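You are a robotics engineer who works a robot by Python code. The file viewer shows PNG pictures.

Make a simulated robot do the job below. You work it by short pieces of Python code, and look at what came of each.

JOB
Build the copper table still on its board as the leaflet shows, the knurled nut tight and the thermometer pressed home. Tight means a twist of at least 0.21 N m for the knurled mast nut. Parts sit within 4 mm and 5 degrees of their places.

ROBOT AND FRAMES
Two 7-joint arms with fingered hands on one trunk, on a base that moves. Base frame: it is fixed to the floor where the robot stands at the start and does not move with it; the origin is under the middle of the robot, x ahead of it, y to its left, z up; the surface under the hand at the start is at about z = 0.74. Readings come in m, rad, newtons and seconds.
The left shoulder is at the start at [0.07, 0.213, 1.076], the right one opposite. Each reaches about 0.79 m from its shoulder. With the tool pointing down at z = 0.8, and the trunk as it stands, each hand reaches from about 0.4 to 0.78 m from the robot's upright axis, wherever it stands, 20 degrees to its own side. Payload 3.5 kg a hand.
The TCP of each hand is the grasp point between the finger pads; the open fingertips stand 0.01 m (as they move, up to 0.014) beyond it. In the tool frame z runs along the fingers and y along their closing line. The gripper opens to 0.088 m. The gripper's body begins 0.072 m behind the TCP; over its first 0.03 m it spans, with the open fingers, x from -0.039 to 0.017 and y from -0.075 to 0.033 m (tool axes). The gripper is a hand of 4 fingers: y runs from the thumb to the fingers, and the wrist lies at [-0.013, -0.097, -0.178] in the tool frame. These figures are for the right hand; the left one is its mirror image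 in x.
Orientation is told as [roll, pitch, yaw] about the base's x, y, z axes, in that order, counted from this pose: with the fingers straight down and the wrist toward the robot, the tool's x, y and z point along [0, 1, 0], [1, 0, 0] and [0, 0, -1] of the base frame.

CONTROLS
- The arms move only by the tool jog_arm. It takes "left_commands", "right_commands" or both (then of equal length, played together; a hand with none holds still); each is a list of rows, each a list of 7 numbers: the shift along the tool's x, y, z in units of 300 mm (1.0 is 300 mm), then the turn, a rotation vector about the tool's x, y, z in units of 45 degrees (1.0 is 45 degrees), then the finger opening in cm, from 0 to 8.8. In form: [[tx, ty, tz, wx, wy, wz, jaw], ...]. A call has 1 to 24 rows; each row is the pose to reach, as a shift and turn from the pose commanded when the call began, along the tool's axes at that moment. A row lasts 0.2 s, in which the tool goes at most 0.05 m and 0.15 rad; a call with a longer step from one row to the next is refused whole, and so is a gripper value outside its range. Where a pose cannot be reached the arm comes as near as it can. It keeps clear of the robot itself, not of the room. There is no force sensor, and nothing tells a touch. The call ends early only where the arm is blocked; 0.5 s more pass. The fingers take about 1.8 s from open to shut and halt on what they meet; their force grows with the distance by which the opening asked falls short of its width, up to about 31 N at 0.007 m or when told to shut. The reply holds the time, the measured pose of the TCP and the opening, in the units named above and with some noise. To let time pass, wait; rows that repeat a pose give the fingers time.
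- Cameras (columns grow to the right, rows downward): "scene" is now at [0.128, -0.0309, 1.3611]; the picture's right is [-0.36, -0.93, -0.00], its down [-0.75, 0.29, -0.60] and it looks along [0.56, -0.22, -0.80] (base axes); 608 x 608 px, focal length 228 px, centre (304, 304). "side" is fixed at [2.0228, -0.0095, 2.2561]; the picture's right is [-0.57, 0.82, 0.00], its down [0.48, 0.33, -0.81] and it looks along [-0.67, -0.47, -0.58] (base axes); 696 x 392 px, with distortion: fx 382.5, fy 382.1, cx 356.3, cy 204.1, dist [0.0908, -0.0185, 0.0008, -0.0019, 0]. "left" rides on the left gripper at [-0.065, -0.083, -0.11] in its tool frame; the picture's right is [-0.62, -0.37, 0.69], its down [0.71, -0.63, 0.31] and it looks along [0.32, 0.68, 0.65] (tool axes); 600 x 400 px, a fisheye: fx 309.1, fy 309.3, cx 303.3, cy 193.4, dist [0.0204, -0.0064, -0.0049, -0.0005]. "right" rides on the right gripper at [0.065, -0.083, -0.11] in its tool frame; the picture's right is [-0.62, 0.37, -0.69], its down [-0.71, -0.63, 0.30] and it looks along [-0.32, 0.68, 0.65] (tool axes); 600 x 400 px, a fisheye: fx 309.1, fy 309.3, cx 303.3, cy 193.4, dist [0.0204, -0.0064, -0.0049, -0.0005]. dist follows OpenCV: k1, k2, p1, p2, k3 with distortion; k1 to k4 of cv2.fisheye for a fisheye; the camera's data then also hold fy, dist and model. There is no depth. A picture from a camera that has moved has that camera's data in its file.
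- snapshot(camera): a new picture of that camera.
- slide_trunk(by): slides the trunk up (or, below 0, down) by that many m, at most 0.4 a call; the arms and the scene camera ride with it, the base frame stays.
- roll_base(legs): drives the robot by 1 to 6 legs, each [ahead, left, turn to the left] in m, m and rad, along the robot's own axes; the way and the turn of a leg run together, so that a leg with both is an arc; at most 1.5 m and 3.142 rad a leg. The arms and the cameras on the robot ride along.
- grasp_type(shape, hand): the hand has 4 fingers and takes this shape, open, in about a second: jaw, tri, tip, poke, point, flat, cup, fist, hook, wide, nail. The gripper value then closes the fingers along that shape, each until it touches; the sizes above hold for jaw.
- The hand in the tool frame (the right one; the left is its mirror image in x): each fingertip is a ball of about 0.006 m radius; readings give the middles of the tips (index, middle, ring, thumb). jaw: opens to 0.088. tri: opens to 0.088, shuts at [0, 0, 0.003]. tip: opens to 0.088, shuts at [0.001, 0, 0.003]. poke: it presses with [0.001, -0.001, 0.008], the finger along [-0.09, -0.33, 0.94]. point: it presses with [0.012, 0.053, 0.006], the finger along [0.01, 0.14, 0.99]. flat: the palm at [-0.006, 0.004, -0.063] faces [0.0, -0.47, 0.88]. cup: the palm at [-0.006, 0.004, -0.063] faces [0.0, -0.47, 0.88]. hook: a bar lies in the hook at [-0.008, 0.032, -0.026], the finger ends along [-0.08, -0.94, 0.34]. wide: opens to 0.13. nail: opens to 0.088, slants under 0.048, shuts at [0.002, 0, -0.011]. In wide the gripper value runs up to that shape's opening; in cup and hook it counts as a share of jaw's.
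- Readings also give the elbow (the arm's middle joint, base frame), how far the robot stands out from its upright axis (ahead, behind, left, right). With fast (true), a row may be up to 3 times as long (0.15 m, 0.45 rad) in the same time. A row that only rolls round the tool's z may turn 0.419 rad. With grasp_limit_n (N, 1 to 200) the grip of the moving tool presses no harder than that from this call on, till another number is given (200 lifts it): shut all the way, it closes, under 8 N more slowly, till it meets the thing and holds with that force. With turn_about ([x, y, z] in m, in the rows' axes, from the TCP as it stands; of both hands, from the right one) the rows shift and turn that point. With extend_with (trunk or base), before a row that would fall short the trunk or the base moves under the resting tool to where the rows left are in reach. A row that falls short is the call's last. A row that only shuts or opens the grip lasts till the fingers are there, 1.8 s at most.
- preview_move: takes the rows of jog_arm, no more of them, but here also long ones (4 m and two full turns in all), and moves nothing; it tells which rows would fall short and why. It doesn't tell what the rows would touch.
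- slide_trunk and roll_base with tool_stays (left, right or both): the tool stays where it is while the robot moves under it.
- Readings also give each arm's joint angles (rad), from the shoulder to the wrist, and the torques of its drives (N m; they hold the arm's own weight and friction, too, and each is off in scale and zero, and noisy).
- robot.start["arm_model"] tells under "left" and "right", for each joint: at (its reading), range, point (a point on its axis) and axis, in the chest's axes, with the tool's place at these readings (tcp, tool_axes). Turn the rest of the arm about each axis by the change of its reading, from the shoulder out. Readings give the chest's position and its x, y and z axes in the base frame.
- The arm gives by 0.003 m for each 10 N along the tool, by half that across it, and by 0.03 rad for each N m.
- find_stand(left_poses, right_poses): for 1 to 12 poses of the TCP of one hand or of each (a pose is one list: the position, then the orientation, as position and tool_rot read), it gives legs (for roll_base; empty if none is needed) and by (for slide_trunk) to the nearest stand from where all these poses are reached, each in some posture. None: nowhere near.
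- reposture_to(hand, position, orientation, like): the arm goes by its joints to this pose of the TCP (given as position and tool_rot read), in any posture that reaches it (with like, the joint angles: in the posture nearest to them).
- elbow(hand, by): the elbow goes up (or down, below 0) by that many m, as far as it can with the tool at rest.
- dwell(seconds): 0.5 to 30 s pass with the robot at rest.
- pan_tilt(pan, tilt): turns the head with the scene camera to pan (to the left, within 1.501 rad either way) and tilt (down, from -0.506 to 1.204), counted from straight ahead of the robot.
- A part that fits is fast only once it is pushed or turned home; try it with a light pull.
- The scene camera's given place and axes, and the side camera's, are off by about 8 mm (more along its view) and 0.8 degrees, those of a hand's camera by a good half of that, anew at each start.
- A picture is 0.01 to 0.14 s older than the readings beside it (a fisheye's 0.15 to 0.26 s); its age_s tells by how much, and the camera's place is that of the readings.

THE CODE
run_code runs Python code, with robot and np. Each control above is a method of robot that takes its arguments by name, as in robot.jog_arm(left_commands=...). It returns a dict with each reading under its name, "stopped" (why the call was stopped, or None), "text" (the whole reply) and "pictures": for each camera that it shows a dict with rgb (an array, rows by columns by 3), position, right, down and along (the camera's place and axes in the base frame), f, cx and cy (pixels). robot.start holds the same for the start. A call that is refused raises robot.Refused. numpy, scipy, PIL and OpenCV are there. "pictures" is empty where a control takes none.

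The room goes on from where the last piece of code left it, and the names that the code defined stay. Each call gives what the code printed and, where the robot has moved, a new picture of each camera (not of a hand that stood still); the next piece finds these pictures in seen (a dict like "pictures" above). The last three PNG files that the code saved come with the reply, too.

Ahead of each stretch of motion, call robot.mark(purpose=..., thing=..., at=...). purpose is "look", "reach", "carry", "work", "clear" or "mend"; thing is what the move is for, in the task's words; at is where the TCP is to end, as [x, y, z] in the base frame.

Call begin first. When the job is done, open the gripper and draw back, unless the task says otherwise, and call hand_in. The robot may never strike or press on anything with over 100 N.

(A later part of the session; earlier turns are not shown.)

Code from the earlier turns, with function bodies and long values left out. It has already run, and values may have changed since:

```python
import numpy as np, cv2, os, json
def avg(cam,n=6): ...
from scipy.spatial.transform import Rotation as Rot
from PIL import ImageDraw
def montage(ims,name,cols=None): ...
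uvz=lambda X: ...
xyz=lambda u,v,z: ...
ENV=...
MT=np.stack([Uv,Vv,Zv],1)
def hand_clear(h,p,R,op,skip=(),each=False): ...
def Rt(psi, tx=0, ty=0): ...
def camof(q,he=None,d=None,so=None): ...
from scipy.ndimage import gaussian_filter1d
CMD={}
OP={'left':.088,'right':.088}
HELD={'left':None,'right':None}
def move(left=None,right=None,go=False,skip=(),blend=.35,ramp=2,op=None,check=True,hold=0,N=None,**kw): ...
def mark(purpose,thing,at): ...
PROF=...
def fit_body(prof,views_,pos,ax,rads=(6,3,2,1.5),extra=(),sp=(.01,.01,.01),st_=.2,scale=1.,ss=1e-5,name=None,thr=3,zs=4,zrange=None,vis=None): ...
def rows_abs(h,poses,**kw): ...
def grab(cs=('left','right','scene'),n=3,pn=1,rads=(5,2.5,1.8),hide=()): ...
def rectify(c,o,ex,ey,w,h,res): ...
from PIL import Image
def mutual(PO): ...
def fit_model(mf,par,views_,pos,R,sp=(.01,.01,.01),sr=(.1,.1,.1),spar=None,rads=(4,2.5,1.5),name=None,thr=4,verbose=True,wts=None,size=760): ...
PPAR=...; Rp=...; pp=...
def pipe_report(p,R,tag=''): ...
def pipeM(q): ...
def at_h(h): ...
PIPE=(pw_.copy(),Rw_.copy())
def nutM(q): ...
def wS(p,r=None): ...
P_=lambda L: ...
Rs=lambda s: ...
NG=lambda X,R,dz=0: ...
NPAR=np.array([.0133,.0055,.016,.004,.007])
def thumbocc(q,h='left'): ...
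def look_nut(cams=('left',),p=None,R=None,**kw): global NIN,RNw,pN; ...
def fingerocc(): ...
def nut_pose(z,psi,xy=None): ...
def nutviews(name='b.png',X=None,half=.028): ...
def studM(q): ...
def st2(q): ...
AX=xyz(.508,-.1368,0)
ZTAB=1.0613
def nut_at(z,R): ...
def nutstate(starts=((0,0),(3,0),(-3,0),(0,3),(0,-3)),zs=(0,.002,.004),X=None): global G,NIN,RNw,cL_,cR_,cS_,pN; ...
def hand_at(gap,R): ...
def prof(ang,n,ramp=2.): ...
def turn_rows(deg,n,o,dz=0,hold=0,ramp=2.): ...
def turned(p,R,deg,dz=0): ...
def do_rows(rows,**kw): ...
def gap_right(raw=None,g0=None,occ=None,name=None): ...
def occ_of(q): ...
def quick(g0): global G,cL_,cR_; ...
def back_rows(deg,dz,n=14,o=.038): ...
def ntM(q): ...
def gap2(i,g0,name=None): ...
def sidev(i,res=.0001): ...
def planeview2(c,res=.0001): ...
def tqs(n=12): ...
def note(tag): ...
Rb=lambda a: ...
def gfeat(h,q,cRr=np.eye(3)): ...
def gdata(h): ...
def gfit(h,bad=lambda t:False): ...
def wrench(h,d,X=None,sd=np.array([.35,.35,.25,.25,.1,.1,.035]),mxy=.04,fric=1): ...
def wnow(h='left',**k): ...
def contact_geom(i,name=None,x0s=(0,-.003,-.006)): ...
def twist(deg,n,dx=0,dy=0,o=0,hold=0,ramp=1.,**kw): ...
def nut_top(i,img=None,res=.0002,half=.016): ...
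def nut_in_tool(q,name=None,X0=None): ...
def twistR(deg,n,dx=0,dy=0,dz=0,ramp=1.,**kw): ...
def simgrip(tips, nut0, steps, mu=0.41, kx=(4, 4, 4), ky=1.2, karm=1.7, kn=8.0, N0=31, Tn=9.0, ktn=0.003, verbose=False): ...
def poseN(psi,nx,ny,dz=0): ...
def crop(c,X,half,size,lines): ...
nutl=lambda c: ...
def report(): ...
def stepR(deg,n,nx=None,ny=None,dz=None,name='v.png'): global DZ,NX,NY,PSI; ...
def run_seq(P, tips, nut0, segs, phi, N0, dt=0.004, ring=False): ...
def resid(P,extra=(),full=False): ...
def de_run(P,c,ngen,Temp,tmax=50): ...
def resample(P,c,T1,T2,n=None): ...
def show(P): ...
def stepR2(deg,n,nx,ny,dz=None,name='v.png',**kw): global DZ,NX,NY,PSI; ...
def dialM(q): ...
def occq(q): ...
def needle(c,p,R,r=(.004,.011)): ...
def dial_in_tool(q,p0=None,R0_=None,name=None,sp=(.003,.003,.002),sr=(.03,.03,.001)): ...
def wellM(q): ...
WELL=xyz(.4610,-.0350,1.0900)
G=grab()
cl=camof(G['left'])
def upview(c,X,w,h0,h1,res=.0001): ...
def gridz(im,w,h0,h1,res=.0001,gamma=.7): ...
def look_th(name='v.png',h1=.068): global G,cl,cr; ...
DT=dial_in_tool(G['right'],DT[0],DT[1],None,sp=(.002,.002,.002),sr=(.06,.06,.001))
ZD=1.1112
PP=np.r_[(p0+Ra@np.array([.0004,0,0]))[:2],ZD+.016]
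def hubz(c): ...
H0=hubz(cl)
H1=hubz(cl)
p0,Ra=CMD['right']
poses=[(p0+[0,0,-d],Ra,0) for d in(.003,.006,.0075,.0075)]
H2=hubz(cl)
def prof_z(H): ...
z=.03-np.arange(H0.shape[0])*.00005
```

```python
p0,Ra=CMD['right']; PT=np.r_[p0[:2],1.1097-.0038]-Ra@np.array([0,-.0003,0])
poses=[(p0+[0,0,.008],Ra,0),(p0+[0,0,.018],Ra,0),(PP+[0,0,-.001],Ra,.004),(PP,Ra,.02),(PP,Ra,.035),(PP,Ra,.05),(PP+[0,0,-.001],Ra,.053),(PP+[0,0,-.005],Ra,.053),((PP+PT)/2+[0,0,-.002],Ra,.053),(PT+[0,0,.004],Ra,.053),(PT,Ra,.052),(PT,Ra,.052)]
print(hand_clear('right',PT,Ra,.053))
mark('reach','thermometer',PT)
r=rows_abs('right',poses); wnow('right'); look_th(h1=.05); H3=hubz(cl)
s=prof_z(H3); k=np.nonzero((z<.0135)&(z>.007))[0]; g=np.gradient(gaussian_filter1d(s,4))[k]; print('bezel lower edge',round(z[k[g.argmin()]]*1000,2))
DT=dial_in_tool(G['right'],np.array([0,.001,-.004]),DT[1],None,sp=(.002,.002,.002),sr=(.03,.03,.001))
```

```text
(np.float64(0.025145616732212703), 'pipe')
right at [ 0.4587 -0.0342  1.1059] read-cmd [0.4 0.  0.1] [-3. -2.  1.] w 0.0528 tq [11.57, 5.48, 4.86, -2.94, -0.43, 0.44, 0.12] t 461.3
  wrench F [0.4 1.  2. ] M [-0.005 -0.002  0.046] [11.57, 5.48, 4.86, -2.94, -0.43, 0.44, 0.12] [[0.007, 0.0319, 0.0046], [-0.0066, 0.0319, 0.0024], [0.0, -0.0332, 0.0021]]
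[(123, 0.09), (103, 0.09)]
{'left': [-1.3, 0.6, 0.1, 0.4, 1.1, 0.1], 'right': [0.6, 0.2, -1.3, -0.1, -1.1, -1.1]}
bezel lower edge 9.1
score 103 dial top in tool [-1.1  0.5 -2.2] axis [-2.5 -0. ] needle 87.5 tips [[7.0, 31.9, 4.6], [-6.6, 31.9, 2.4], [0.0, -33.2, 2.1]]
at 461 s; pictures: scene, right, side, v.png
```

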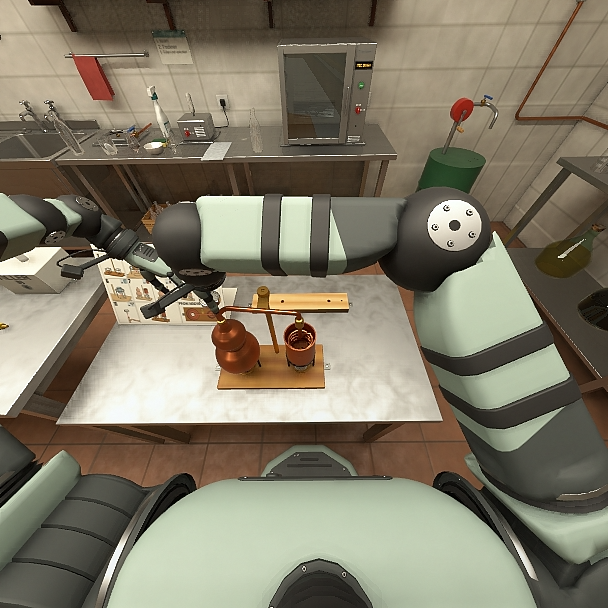

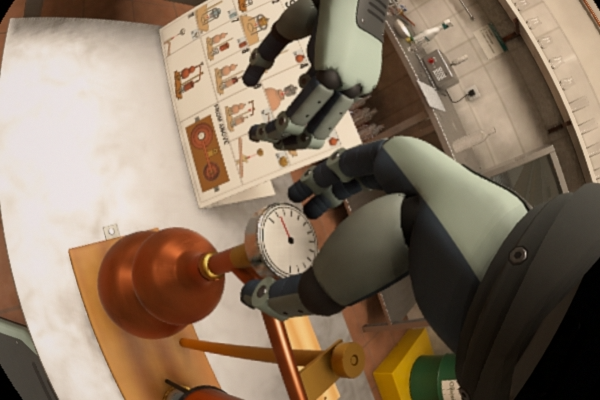

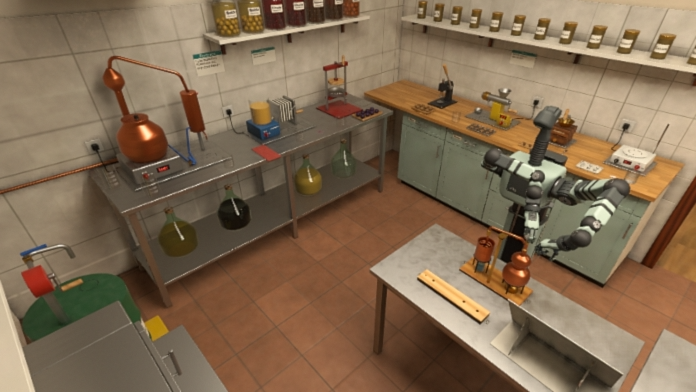

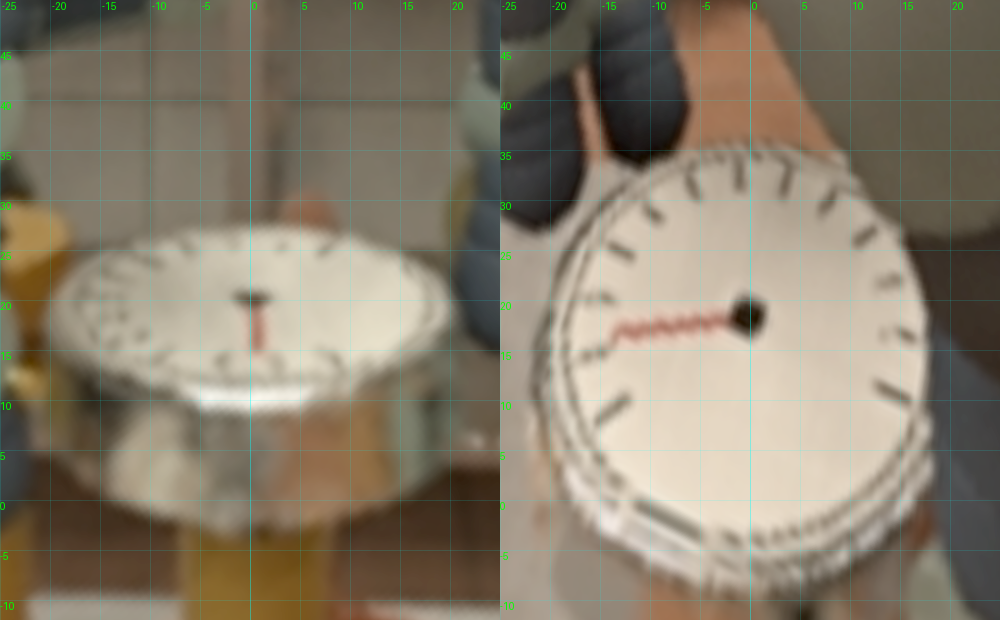

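```python
p0,Ra=CMD['right']; PT=p0+Ra@np.array([-.0008,0,.0003])
mark('work','thermometer',PT+[0,0,.003])
r=rows_abs('right',[(PT,Ra,.044),(PT,Ra,0),(PT+[0,0,.0015],Ra,0),(PT+[0,0,.003],Ra,0),(PT+[0,0,.003],Ra,0),(PT+[0,0,.003],Ra,0)],grasp_limit_n=10); wnow('right'); look_th(h1=.05); H4=hubz(cl)
s=prof_z(H4); g=np.gradient(gaussian_filter1d(s,4))[k]; print('bezel lower edge',round(z[k[g.argmin()]]*1000,2))
```

```text
right at [ 0.4591 -0.0349  1.1086] read-cmd [ 1.2  0.1 -2. ] [-4. -1.  1.] w 0.034 tq [14.72, 7.75, 6.5, -4.27, -0.88, 1.07, 0.16] t 463.8
  wrench F [ 0.1  0.8 -6.2] M [-0.002  0.002  0.033] [14.72, 7.75, 6.5, -4.27, -0.88, 1.07, 0.16] [[0.008, 0.0234, 0.0037], [-0.0069, 0.0234, 0.0038], [0.0001, -0.0252, 0.0022]]
[(128, 0.1), (106, 0.11)]
{'left': [-1.1, 0.5, 0.1, 0.4, 0.9, 0.1], 'right': [-0.3, 0.8, -0.9, -0.4, -0.7, -1.1]}
bezel lower edge 9.6
at 464 s; pictures: scene, right, side, v.png
```

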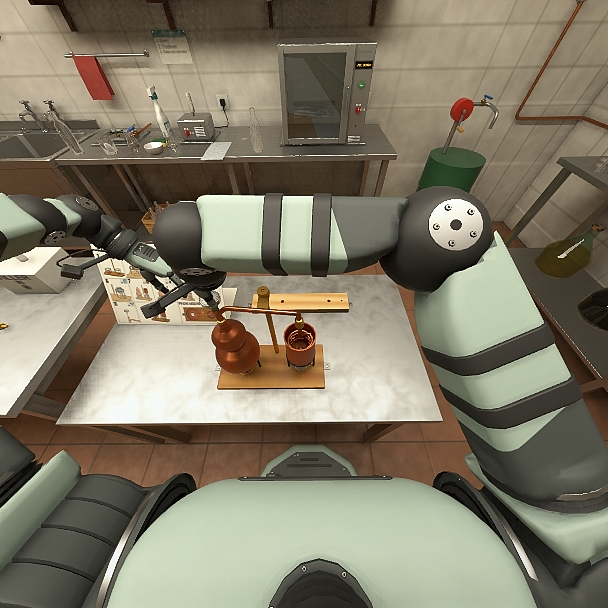

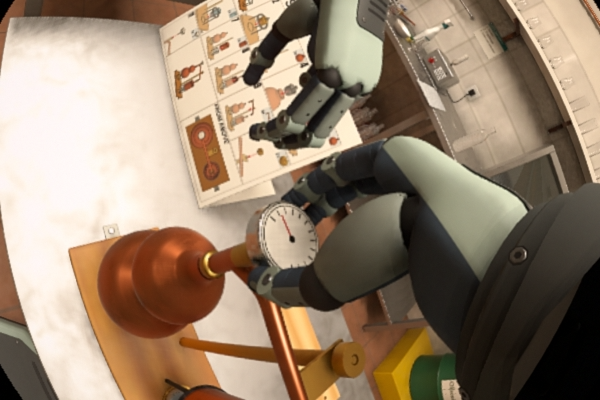

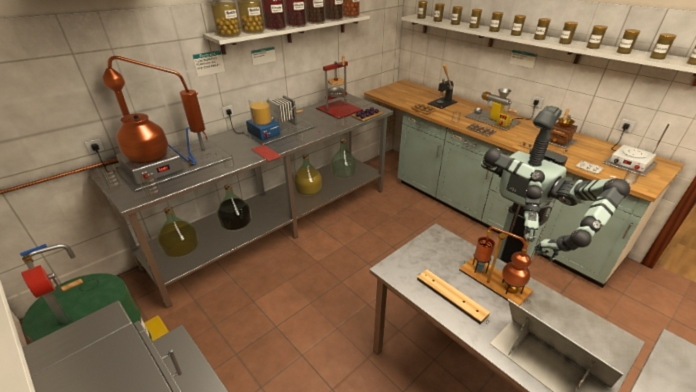

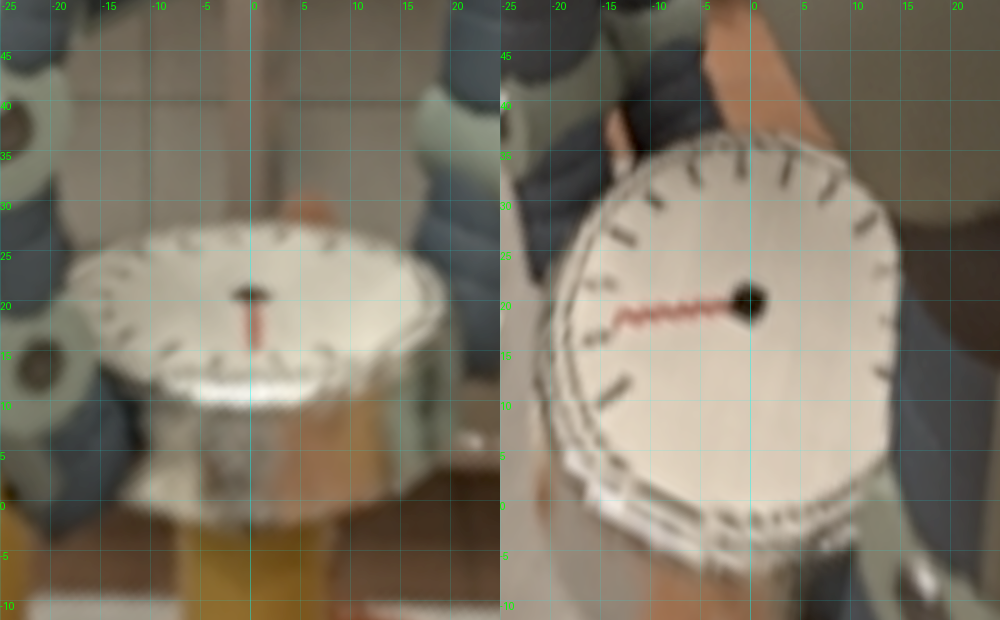

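```python
p0,Ra=CMD['right']
mark('work','thermometer',PT+[0,0,-.004])
r=rows_abs('right',[(PT+[0,0,-.001],Ra,0),(PT+[0,0,-.004],Ra,0)]); wnow('right')
ENV['thermo']=[('cyl',np.array([.461,-.035]),.0202,1.090,1.110)]
PEND=xyz(.47,-.40,1.15); REND=Rt(40)
WR=[(PT+[0,0,-.002],Ra,.056,1),(PT+[0,0,.035],Ra,.06,.45),(xyz(.46,-.12,1.185),Rt(36),.07),(PEND,REND,.085)]
OP['right']=.045
PLEND=xyz(.49,.17,1.13)
WL=[(PLEND,Rt(-90),.085,.4)]
PO=move(left=WL,right=WR,skip=('thermo',)); print(mutual(PO))
for p,R,o in PO['right'][:9]: print(np.round(uvz(p),3),round(o,3),hand_clear('right',p,R,o))
```

```text
right at [ 0.4591 -0.0349  1.1016] read-cmd [ 1.4 -1.   2.7] [ 2. -5. -1.] w 0.0341 tq [10.61, 5.35, 3.59, -2.68, 0.05, 0.07, -0.02] t 464.5
  wrench F [-1.   0.6  4.9] M [ 0.006  0.009 -0.05 ] [10.61, 5.35, 3.59, -2.68, 0.05, 0.07, -0.02] [[0.008, 0.0234, 0.0037], [-0.0069, 0.0234, 0.0038], [0.0001, -0.0252, 0.0022]]
left 13 rows; hand (0.069, 'pipe', 0) arm (0.229, 'pipe', 0) held (9.0,) ikerr 0.0000 margin 0.31 [ 2.65  0.73 -0.06  1.24  0.03 -1.51 -1.97]
right 13 rows; hand (0.021, 'pipe', 0) arm (0.177, 'pipe', 0) held (9.0,) ikerr 0.0000 margin 0.14 [ 2.37  0.94  1.34  2.07  1.11 -0.31 -0.97]
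preview: every row is in reach
[0.038 0.04  0.045 0.065 0.114 0.167 0.22  0.251 0.282 0.302 0.302 0.302
 0.302]
[ 0.459 -0.035  1.102] 0.047 (np.float64(0.0027370309747264832), 'thermo')
[ 0.459 -0.035  1.105] 0.054 (np.float64(0.00602508050207331), 'thermo')
[ 0.459 -0.035  1.123] 0.058 (np.float64(0.011311619017945142), 'thermo')
[ 0.459 -0.044  1.144] 0.061 (np.float64(0.02704084171837086), 'thermo')
[ 0.46  -0.083  1.166] 0.066 (np.float64(0.049041951804797486), 'thermo')
[ 0.46  -0.125  1.182] 0.07 (np.float64(0.07839351976180427), 'thermo')
[ 0.462 -0.172  1.179] 0.073 (np.float64(0.09158221649390064), 'nut')
[ 0.464 -0.218  1.173] 0.075 (np.float64(0.09368801090026471), 'nut')
[ 0.465 -0.265  1.167] 0.078 (np.float64(0.10805553797941966), 'pipe')
at 464 s; pictures: scene, side
```

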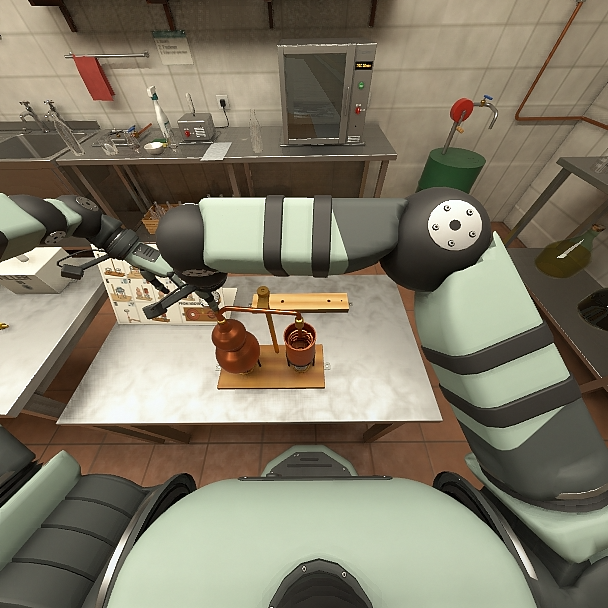

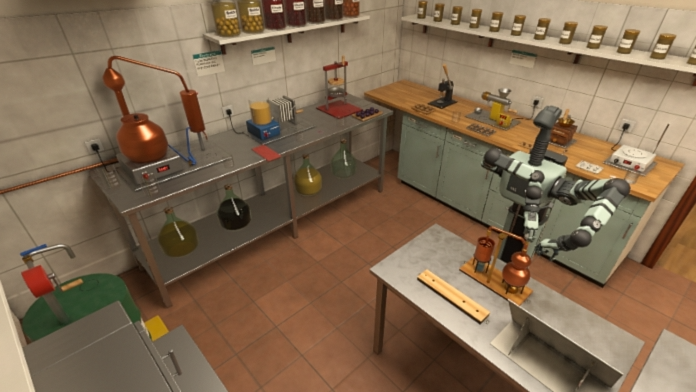

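```python
PEND=xyz(.47,-.41,1.11); REND=Rt(70); OP['right']=.054
WR=[(PT+[0,0,-.002],Ra,.057,.025),(PT+[0,0,.035],Ra,.06,.45),(xyz(.46,-.12,1.18),Rt(40),.07),(xyz(.465,-.29,1.16),Rt(58),.08),(PEND,REND,.087)]
PO=move(left=WL,right=WR,skip=('thermo',)); print(mutual(PO))
ok=min(hand_clear('right',p,R,o)[0] for p,R,o in PO['right']); print(ok)
if ok>.005:
    mark('clear','thermometer',PEND)
    r=move(left=WL,right=WR,skip=('thermo',),go=True,hold=1)
    G=grab(); 
```

```text
left 14 rows; hand (0.068, 'pipe', 0) arm (0.229, 'pipe', 0) held (9.0,) ikerr 0.0000 margin 0.31 [ 2.65  0.73 -0.06  1.24  0.03 -1.51 -1.97]
right 14 rows; hand (0.024, 'pipe', 0) arm (0.177, 'pipe', 0) held (9.0,) ikerr 0.0000 margin 0.14 [ 2.23  0.99  1.28  1.93  0.99 -0.55 -1.58]
preview: every row is in reach
[0.036 0.039 0.043 0.051 0.081 0.133 0.185 0.238 0.283 0.302 0.302 0.302
 0.302 0.302]
0.006125395267641326
left 15 rows; hand (0.068, 'pipe', 0) arm (0.229, 'pipe', 0) held (9.0,) ikerr 0.0000 margin 0.31 [ 2.65  0.73 -0.07  1.24  0.03 -1.51 -1.97]
right 15 rows; hand (0.024, 'pipe', 0) arm (0.177, 'pipe', 0) held (9.0,) ikerr 0.0000 margin 0.14 [ 2.23  0.99  1.28  1.93  0.99 -0.55 -1.58]
left at [0.49 0.17 1.13] read-cmd mm [-2.  -1.   0.2] mrad [3. 4. 4.] w 0.0852 t 468.3
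right at [ 0.47 -0.41  1.11] read-cmd mm [ 0.3 -1.3 -2.1] mrad [-2. -3. -2.] w 0.0828 t 468.3
NOTE ["left joints allow a turn about the tool's z of: [2.094, -0.524]", "right joints allow a turn about the tool's z of: [3.142, -2.443]"]
[(147, 0.11), (140, 0.11), (210, 0.1)]
{'left': [0.1, -0.3, -1.0, 0.0, 1.7, 0.2], 'right': [1.1, 1.2, -1.3, -0.7, -0.5, -0.6], 'scene': [-0.0, -0.2, 0.1, -0.1, -0.1, 0.3]}
at 468 s; pictures: scene, right, left, side
```

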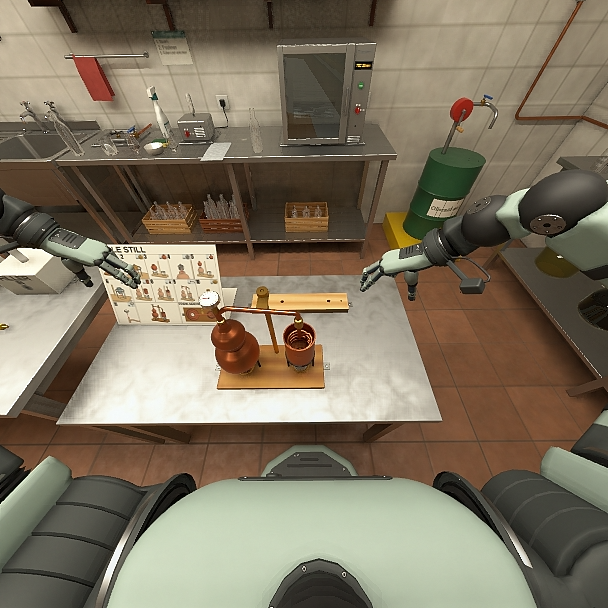

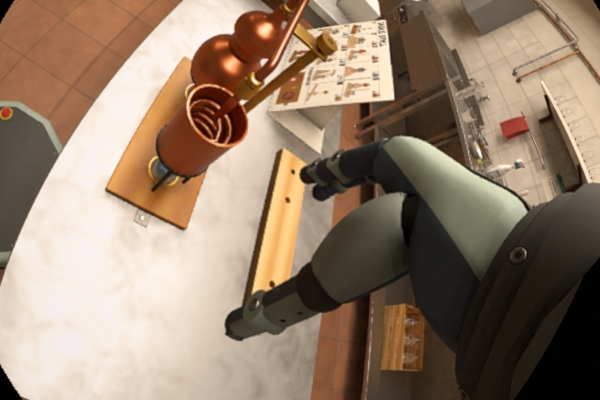

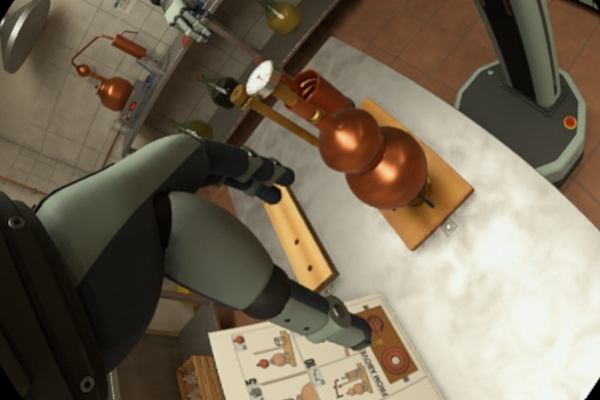

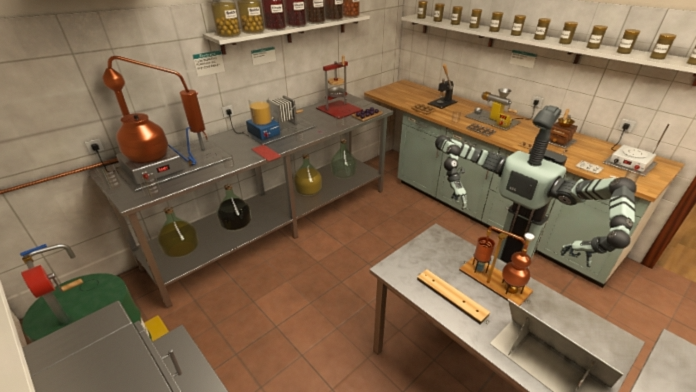

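```python
cl=camof(G['left']); cr=camof(G['right']); cs=camof(G['scene'])
for c,n in((cl,'left'),(cr,'right'),(cs,'scene')): c['rgb']=avg(n,10)['rgb']
def look_at(c,X,half,size=760,gamma=.75):
    d=X-c['position']; d/=np.linalg.norm(d); ex=np.cross(d,[0,0,1.]); ex/=np.linalg.norm(ex); ey=np.cross(d,ex); im=rectify(c,X-ex*half[0]-ey*half[1],ex,ey,2*half[0],2*half[1],2*half[1]/size)
    return Image.fromarray(((np.array(im)/255.)**gamma*255).astype(np.uint8))
montage([look_at(cl,xyz(.46,-.06,.96),(.1,.19),900),look_at(cr,xyz(.46,-.2,.95),(.1,.17),900),look_at(cs,xyz(.46,-.125,.96),(.17,.21),800)],'v.png')
pD,RD,qD=fit_model(dialM,[.0198,.012],[(cl,occq(G['left'])),(cs,np.array([[9,9,9,.001]]))],WELL+[0,0,.0197],MT,sp=(.002,.002,.002),sr=(.04,.04,.001),rads=(2,1.5)); print('dial',uvz(pD),np.degrees(Rot.from_matrix(RD@MT.T).as_rotvec()@MT))
pN,RNn,_=fit_model(nutM,NPAR,[(cl,occq(G['left'])),(cr,occq(G['right'])),(cs,np.array([[9,9,9,.001]]))],AX+[0,0,ZTAB],MT,sp=(.002,.002,.002),sr=(.03,.03,.001),rads=(2,1.5)); print('nut',uvz(pN))
print(PROF.keys())
for k in('burner','pot','basket','head','glass','cooler','coil','ringL','ringR'): print(k,str(ENV[k])[:260])
```

```text
fit n [125, 57] good 128 med 0.25 px sd mm [0.1 0.2 0.1] deg [0.3 0.4 0.1]
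dial [ 0.46085547 -0.03613541  1.10931785] [-1.07199076e+00 -3.60454185e-02 -7.64802050e-06]
  fit n [59, 72, 39] good 140 med 0.22 px sd mm [0.2 0.2 0.1] deg [0.6 0.6 0.1]
nut [ 0.50828895 -0.13628913  1.06161535]
dict_keys(['burner', 'basket', 'pot', 'head', 'glass', 'cooler', 'sock'])
burner [('cyl', array([ 0.46019014, -0.0343812 ]), 0.027, np.float64(0.7533428320552279), np.float64(0.7863428320552279)), ('cyl', array([ 0.46019014, -0.0343812 ]), 0.008, np.float64(0.7533428320552279), np.float64(0.8053428320552279))]
pot [('cyl', array([ 0.46069014, -0.0340812 ]), 0.0608, np.float64(0.823), np.float64(0.8392999999999999)), ('cyl', array([ 0.46069014, -0.0340812 ]), 0.0629, np.float64(0.8392999999999999), np.float64(0.8544999999999999)), ('cyl', array([ 0.46069014, -0.0340812 ]
basket [('cyl', array([ 0.4602, -0.0346]), 0.029, 0.935, 0.9375), ('cyl', array([ 0.4602, -0.0346]), 0.008, 0.935, 0.961)]
head [('cyl', array([ 0.46  , -0.0344]), np.float64(0.03346470197105945), np.float64(0.923499565117914), np.float64(0.9371566521034435)), ('cyl', array([ 0.46  , -0.0344]), np.float64(0.042482562268723184), np.float64(0.9371566521034435), np.float64(0.9498026488550
glass [('cyl', array([ 0.4631, -0.2194]), 0.0228, np.float64(0.7533428320552279), 0.812)]
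cooler [('ring', array([ 0.4603, -0.2197]), 0.0398, 0.0425, 0.8443, 0.9505), ('cyl', array([ 0.4603, -0.2197]), 0.04, 0.8443, 0.853)]
coil [('cyl', array([ 0.4604, -0.2203]), 0.0055, 0.94, 1.0), ('cyl', array([ 0.4604, -0.2203]), 0.011, 0.998, 1.0213)]
ringL [('ring', array([ 0.46019014, -0.0343812 ]), np.float64(0.04348912020925529), np.float64(0.05442515064304513), np.float64(0.8246466686861259), np.float64(0.8288676667226055)), ('cyl', array([0.46019014, 0.0156188 ]), 0.003, np.float64(0.7533428320552279), np.f
ringR [('ring', array([ 0.45988472, -0.21925277]), np.float64(0.033628608510239105), np.float64(0.0447372000067804), np.float64(0.8445316350166834), np.float64(0.8485295744994609)), ('cyl', array([ 0.45788472, -0.17975277]), 0.003, np.float64(0.7533428320552279), np
at 468 s; pictures: v.png
```

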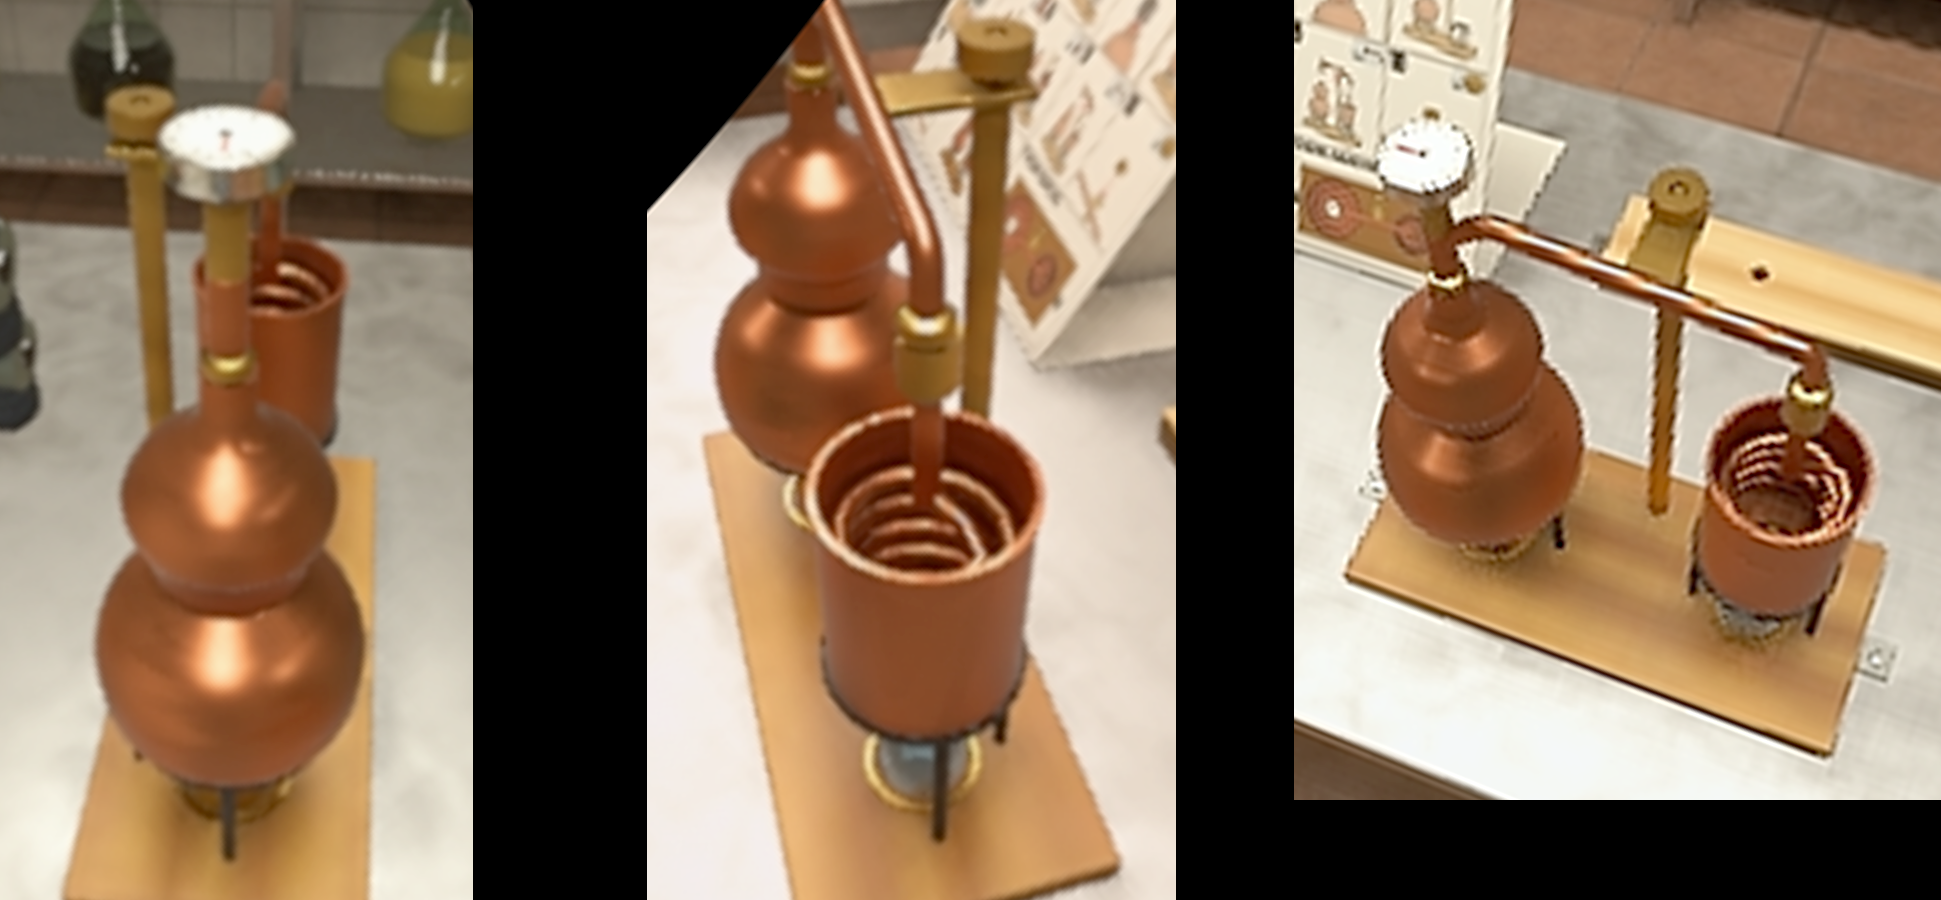

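```python
print(PROF['glass'])
ZB=.75334
a=look_at(cr,xyz(.4599,-.2193,ZB+.01),(.045,.045),720); b=look_at(cs,xyz(.4599,-.2193,ZB+.01),(.045,.045),720)
def topview(c,ctr,z,half=.04,res=.00012):
    im=rectify(c,xyz(ctr[0]+half,ctr[1]+half,z),xyz(0,-1,0),xyz(-1,0,0),2*half,2*half,res); im=Image.fromarray(((np.array(im)/255.)**.8*255).astype(np.uint8)); d=ImageDraw.Draw(im,'RGBA'); m=half/res
    for r_ in(.02,.0228,.03): d.ellipse([m-r_/res,m-r_/res,m+r_/res,m+r_/res],outline=(0,255,0,130))
    d.line([m,0,m,2*m],fill=(0,255,255,90)); d.line([0,m,2*m,m],fill=(0,255,255,90)); return im
montage([a,topview(cr,(.4599,-.2193),ZB+.002),b,topview(cs,(.4599,-.2193),ZB+.002)],'v.png',2)
VV=[(cl,occq(G['left'])),(cr,occq(G['right'])),(cs,np.array([[9,9,9,.001]]))]
pp,Rp=fit_model(pipeM,PPAR,VV,PIPE[0],PIPE[1],sp=(.003,.003,.003),sr=(.03,.03,.03),rads=(2.5,1.5)); pipe_report(pp,Rp,'now'); pipe_report(*PIPE[:2],'seated')
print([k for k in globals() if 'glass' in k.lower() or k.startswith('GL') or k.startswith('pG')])
```

```text
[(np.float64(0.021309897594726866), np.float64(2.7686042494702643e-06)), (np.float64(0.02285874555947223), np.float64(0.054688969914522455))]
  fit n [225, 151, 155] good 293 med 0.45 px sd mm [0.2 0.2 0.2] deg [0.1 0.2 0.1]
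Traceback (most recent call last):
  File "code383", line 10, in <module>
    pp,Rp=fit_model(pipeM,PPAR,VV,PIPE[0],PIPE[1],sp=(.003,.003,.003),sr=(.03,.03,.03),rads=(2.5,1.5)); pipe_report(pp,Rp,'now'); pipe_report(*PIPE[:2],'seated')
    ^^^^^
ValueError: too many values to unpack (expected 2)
at 468 s; pictures: v.png
```

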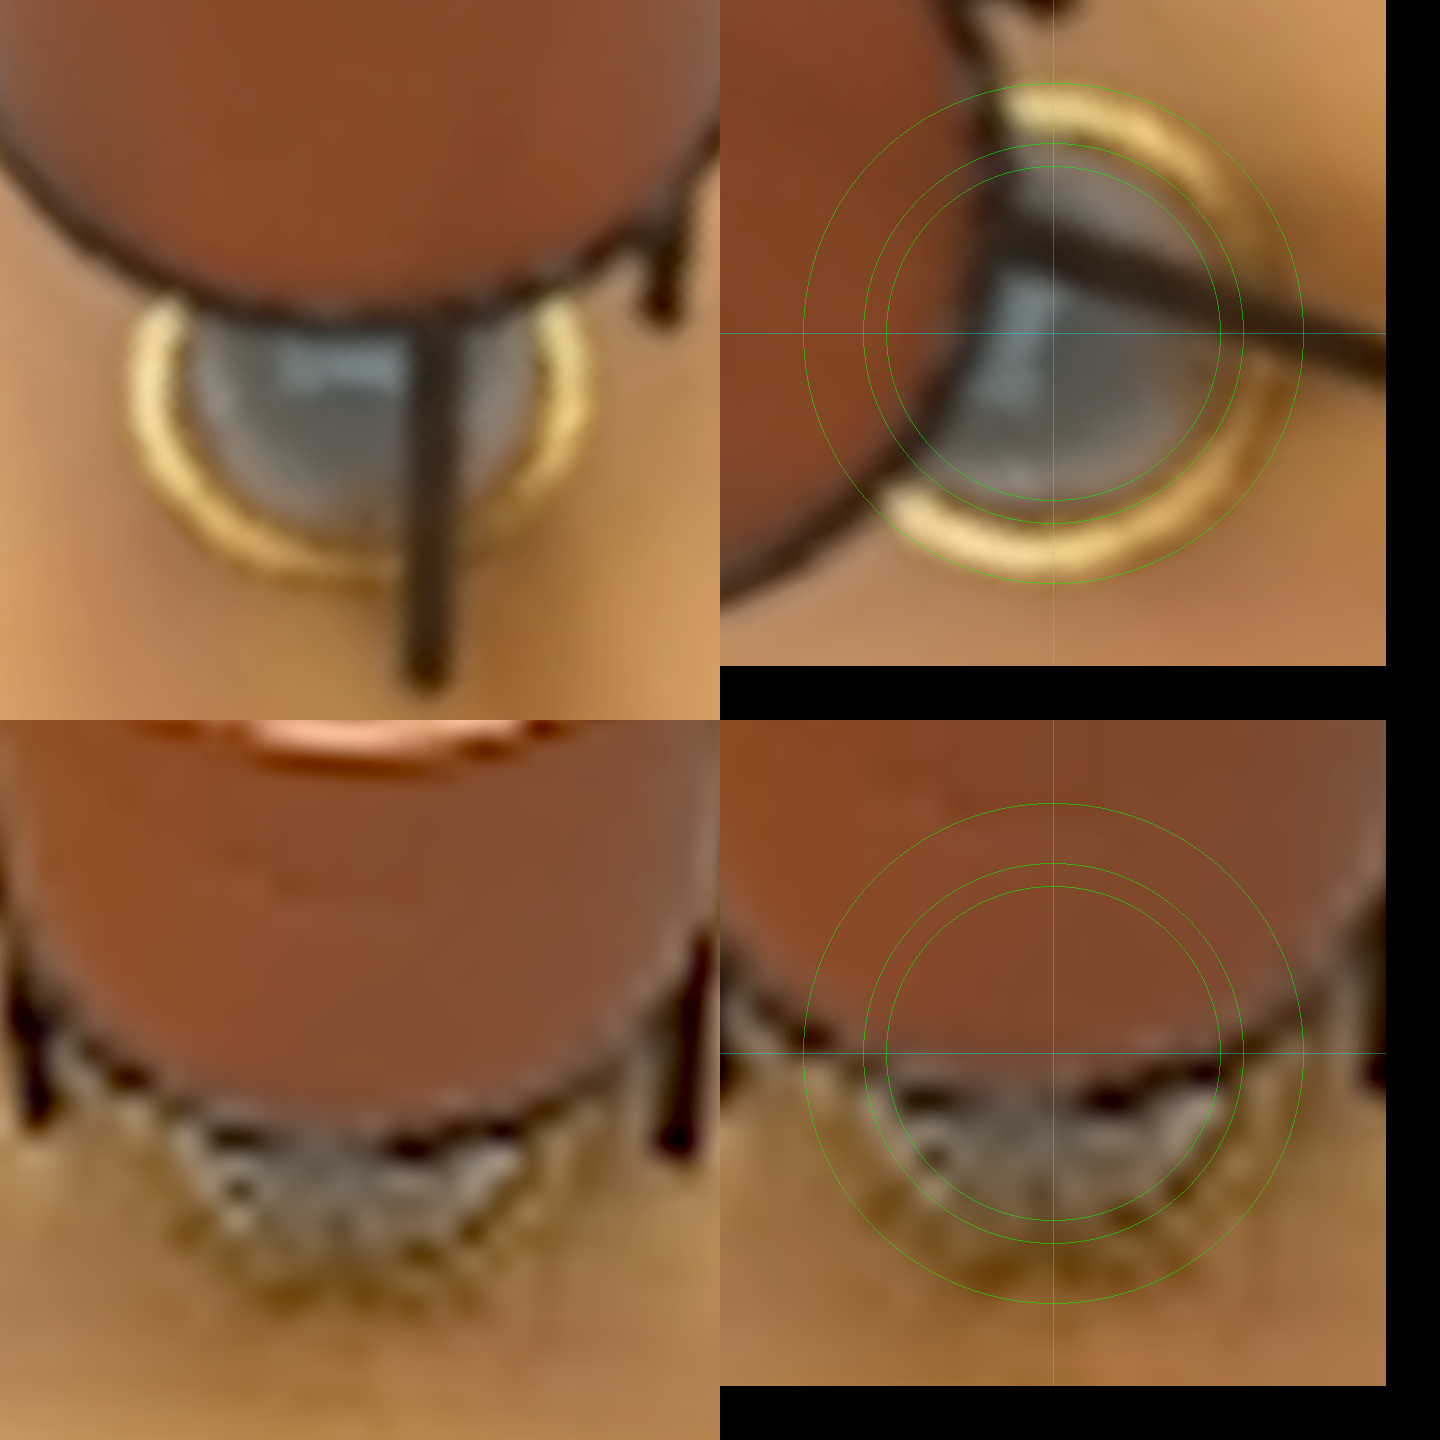

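```python
pp,Rp,_=fit_model(pipeM,PPAR,VV,PIPE[0],PIPE[1],sp=(.003,.003,.003),sr=(.03,.03,.03),rads=(2.5,1.5)); pipe_report(pp,Rp,'now'); pipe_report(*PIPE[:2],'seated')
for nm,ctr in(('pot',(.4602,-.0344)),('head',(.4602,-.0344)),('cooler',(.4599,-.2193))):
    z0=min(e[-2] for e in ENV[nm]); pr=PROF[nm]; 
    try:
        p_,a_,s_=fit_body(pr,VV,xyz(*ctr,z0-pr[0][1]),np.array([0,0,1.]),rads=(2.5,1.5),sp=(.004,.004,.004),st_=.05); print(nm,'off mm',np.round((uvz(p_)[:2]-ctr)*1000,1),'z',round(p_[2],4),'from',round(z0-pr[0][1],4),'tilt',np.round(np.degrees(uvz(a_)[:2]),1))
    except Exception as e: print(nm,e)
montage([topview(cl,(.4602,-.0344),ZB+.002),topview(cs,(.4602,-.0344),ZB+.002)],'v.png')
s0=robot.start['pictures']['side']['rgb']; s1=avg('side',3)['rgb']
montage([Image.fromarray(s0),Image.fromarray(s1),Image.fromarray(np.clip(np.abs(s0.astype(int)-s1)*3,0,255).astype(np.uint8))],'v2.png',2)
```

```text
fit n [225, 151, 155] good 293 med 0.45 px sd mm [0.2 0.2 0.2] deg [0.1 0.2 0.1]
now left stub tip-spout [  0.2  -1.2 -12. ] right stub tip-socket [ -0.8  -0.4 -12.5] hole-stud [ -0.3  -1.4 -17.7] turn [ 0.24 -0.21 -0.2 ]
seated left stub tip-spout [  0.8  -0.8 -12.9] right stub tip-socket [ -0.4  -0.1 -12.4] hole-stud [ -0.2  -0.8 -17.7] turn [-0.1  -0.63 -0.27]
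  fit n [125, 77, 77] med 0.17 px sd mm [0.3 0.5 0.2] deg [0.6 0.5] scale 1.000
pot off mm [ 1.1 -0.9] z 0.8234 from 0.823 tilt [-1.1 -0. ]
  fit n [111, 104, 68] med 0.24 px sd mm [0.2 0.3 0.2] deg [0.5 0.2] scale 1.000
head off mm [ 0.  -0.9] z 0.9239 from 0.9235 tilt [0.1 0.6]
  fit n [94, 122, 74] med 0.41 px sd mm [0.3 0.3 0.2] deg [0.3 0.2] scale 1.000
cooler off mm [0.1 0. ] z 0.8417 from 0.8443 tilt [-0.5 -0.4]
at 468 s; pictures: v.png, v2.png
```

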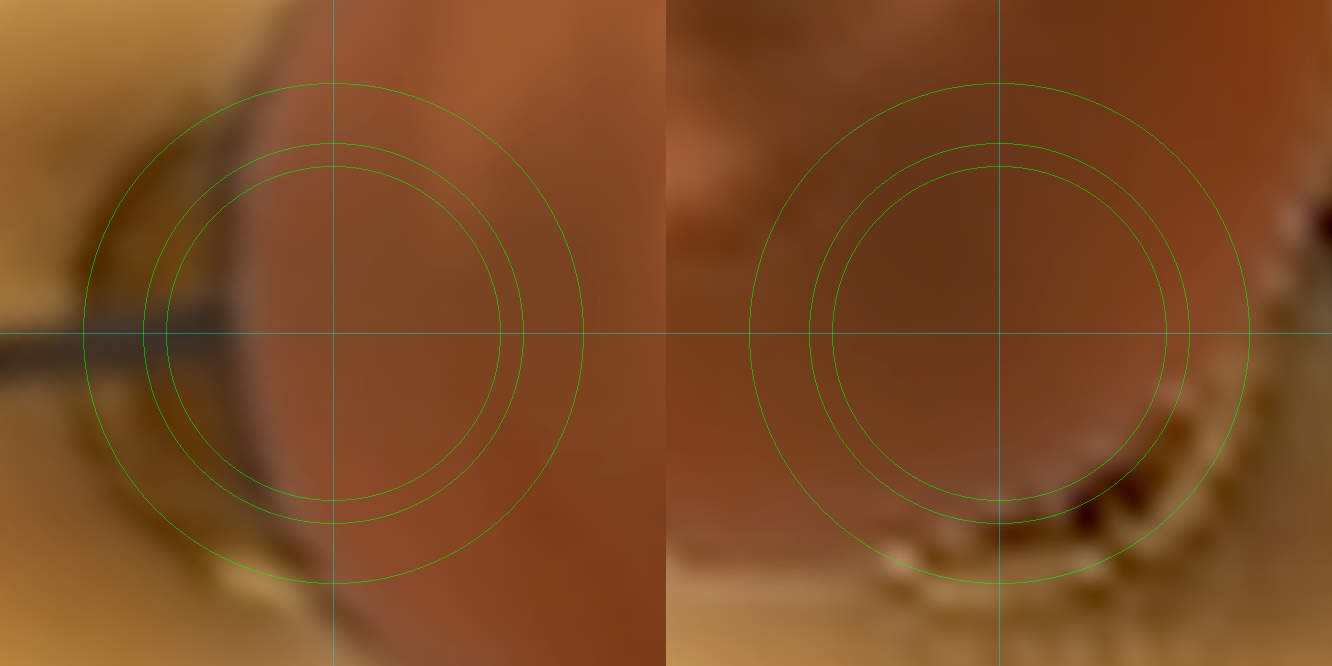

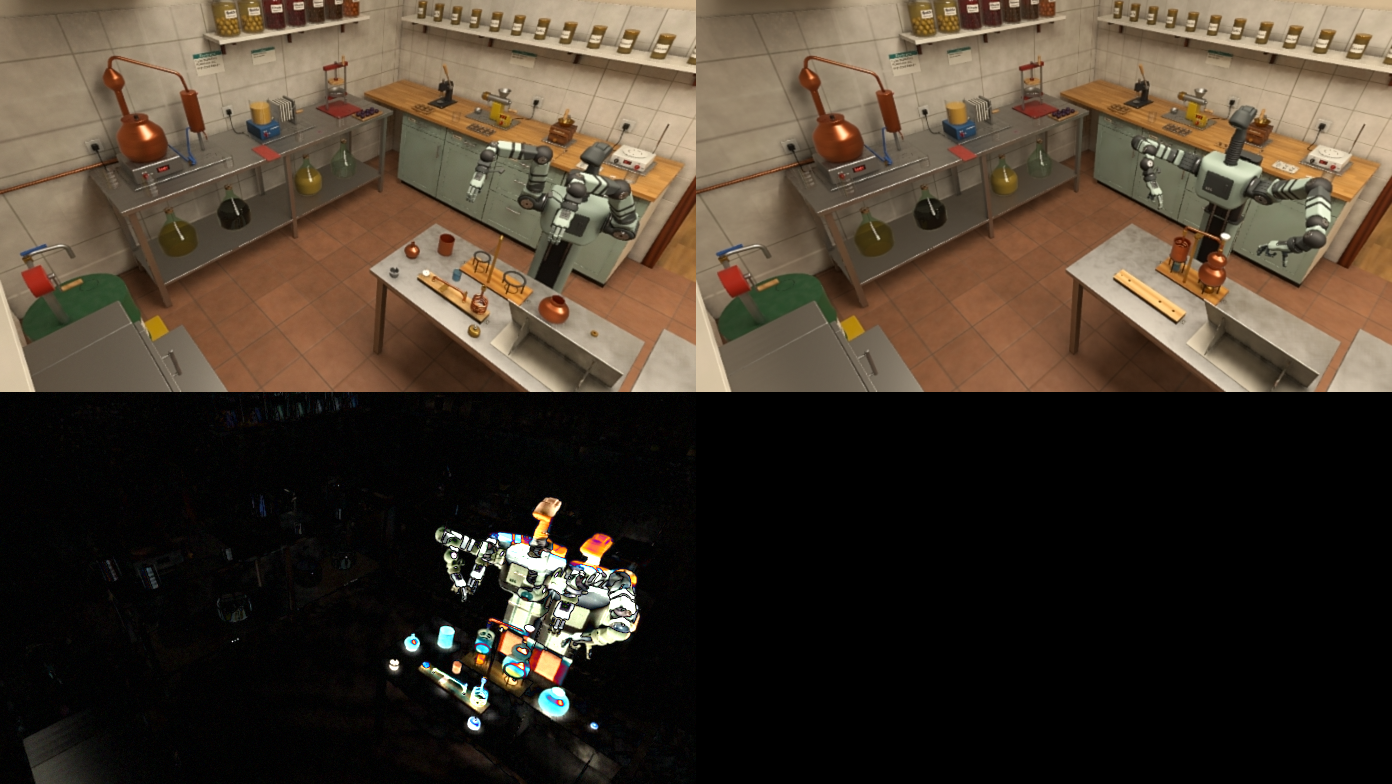

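Request:
hand_in()

```text
Handed in.
```

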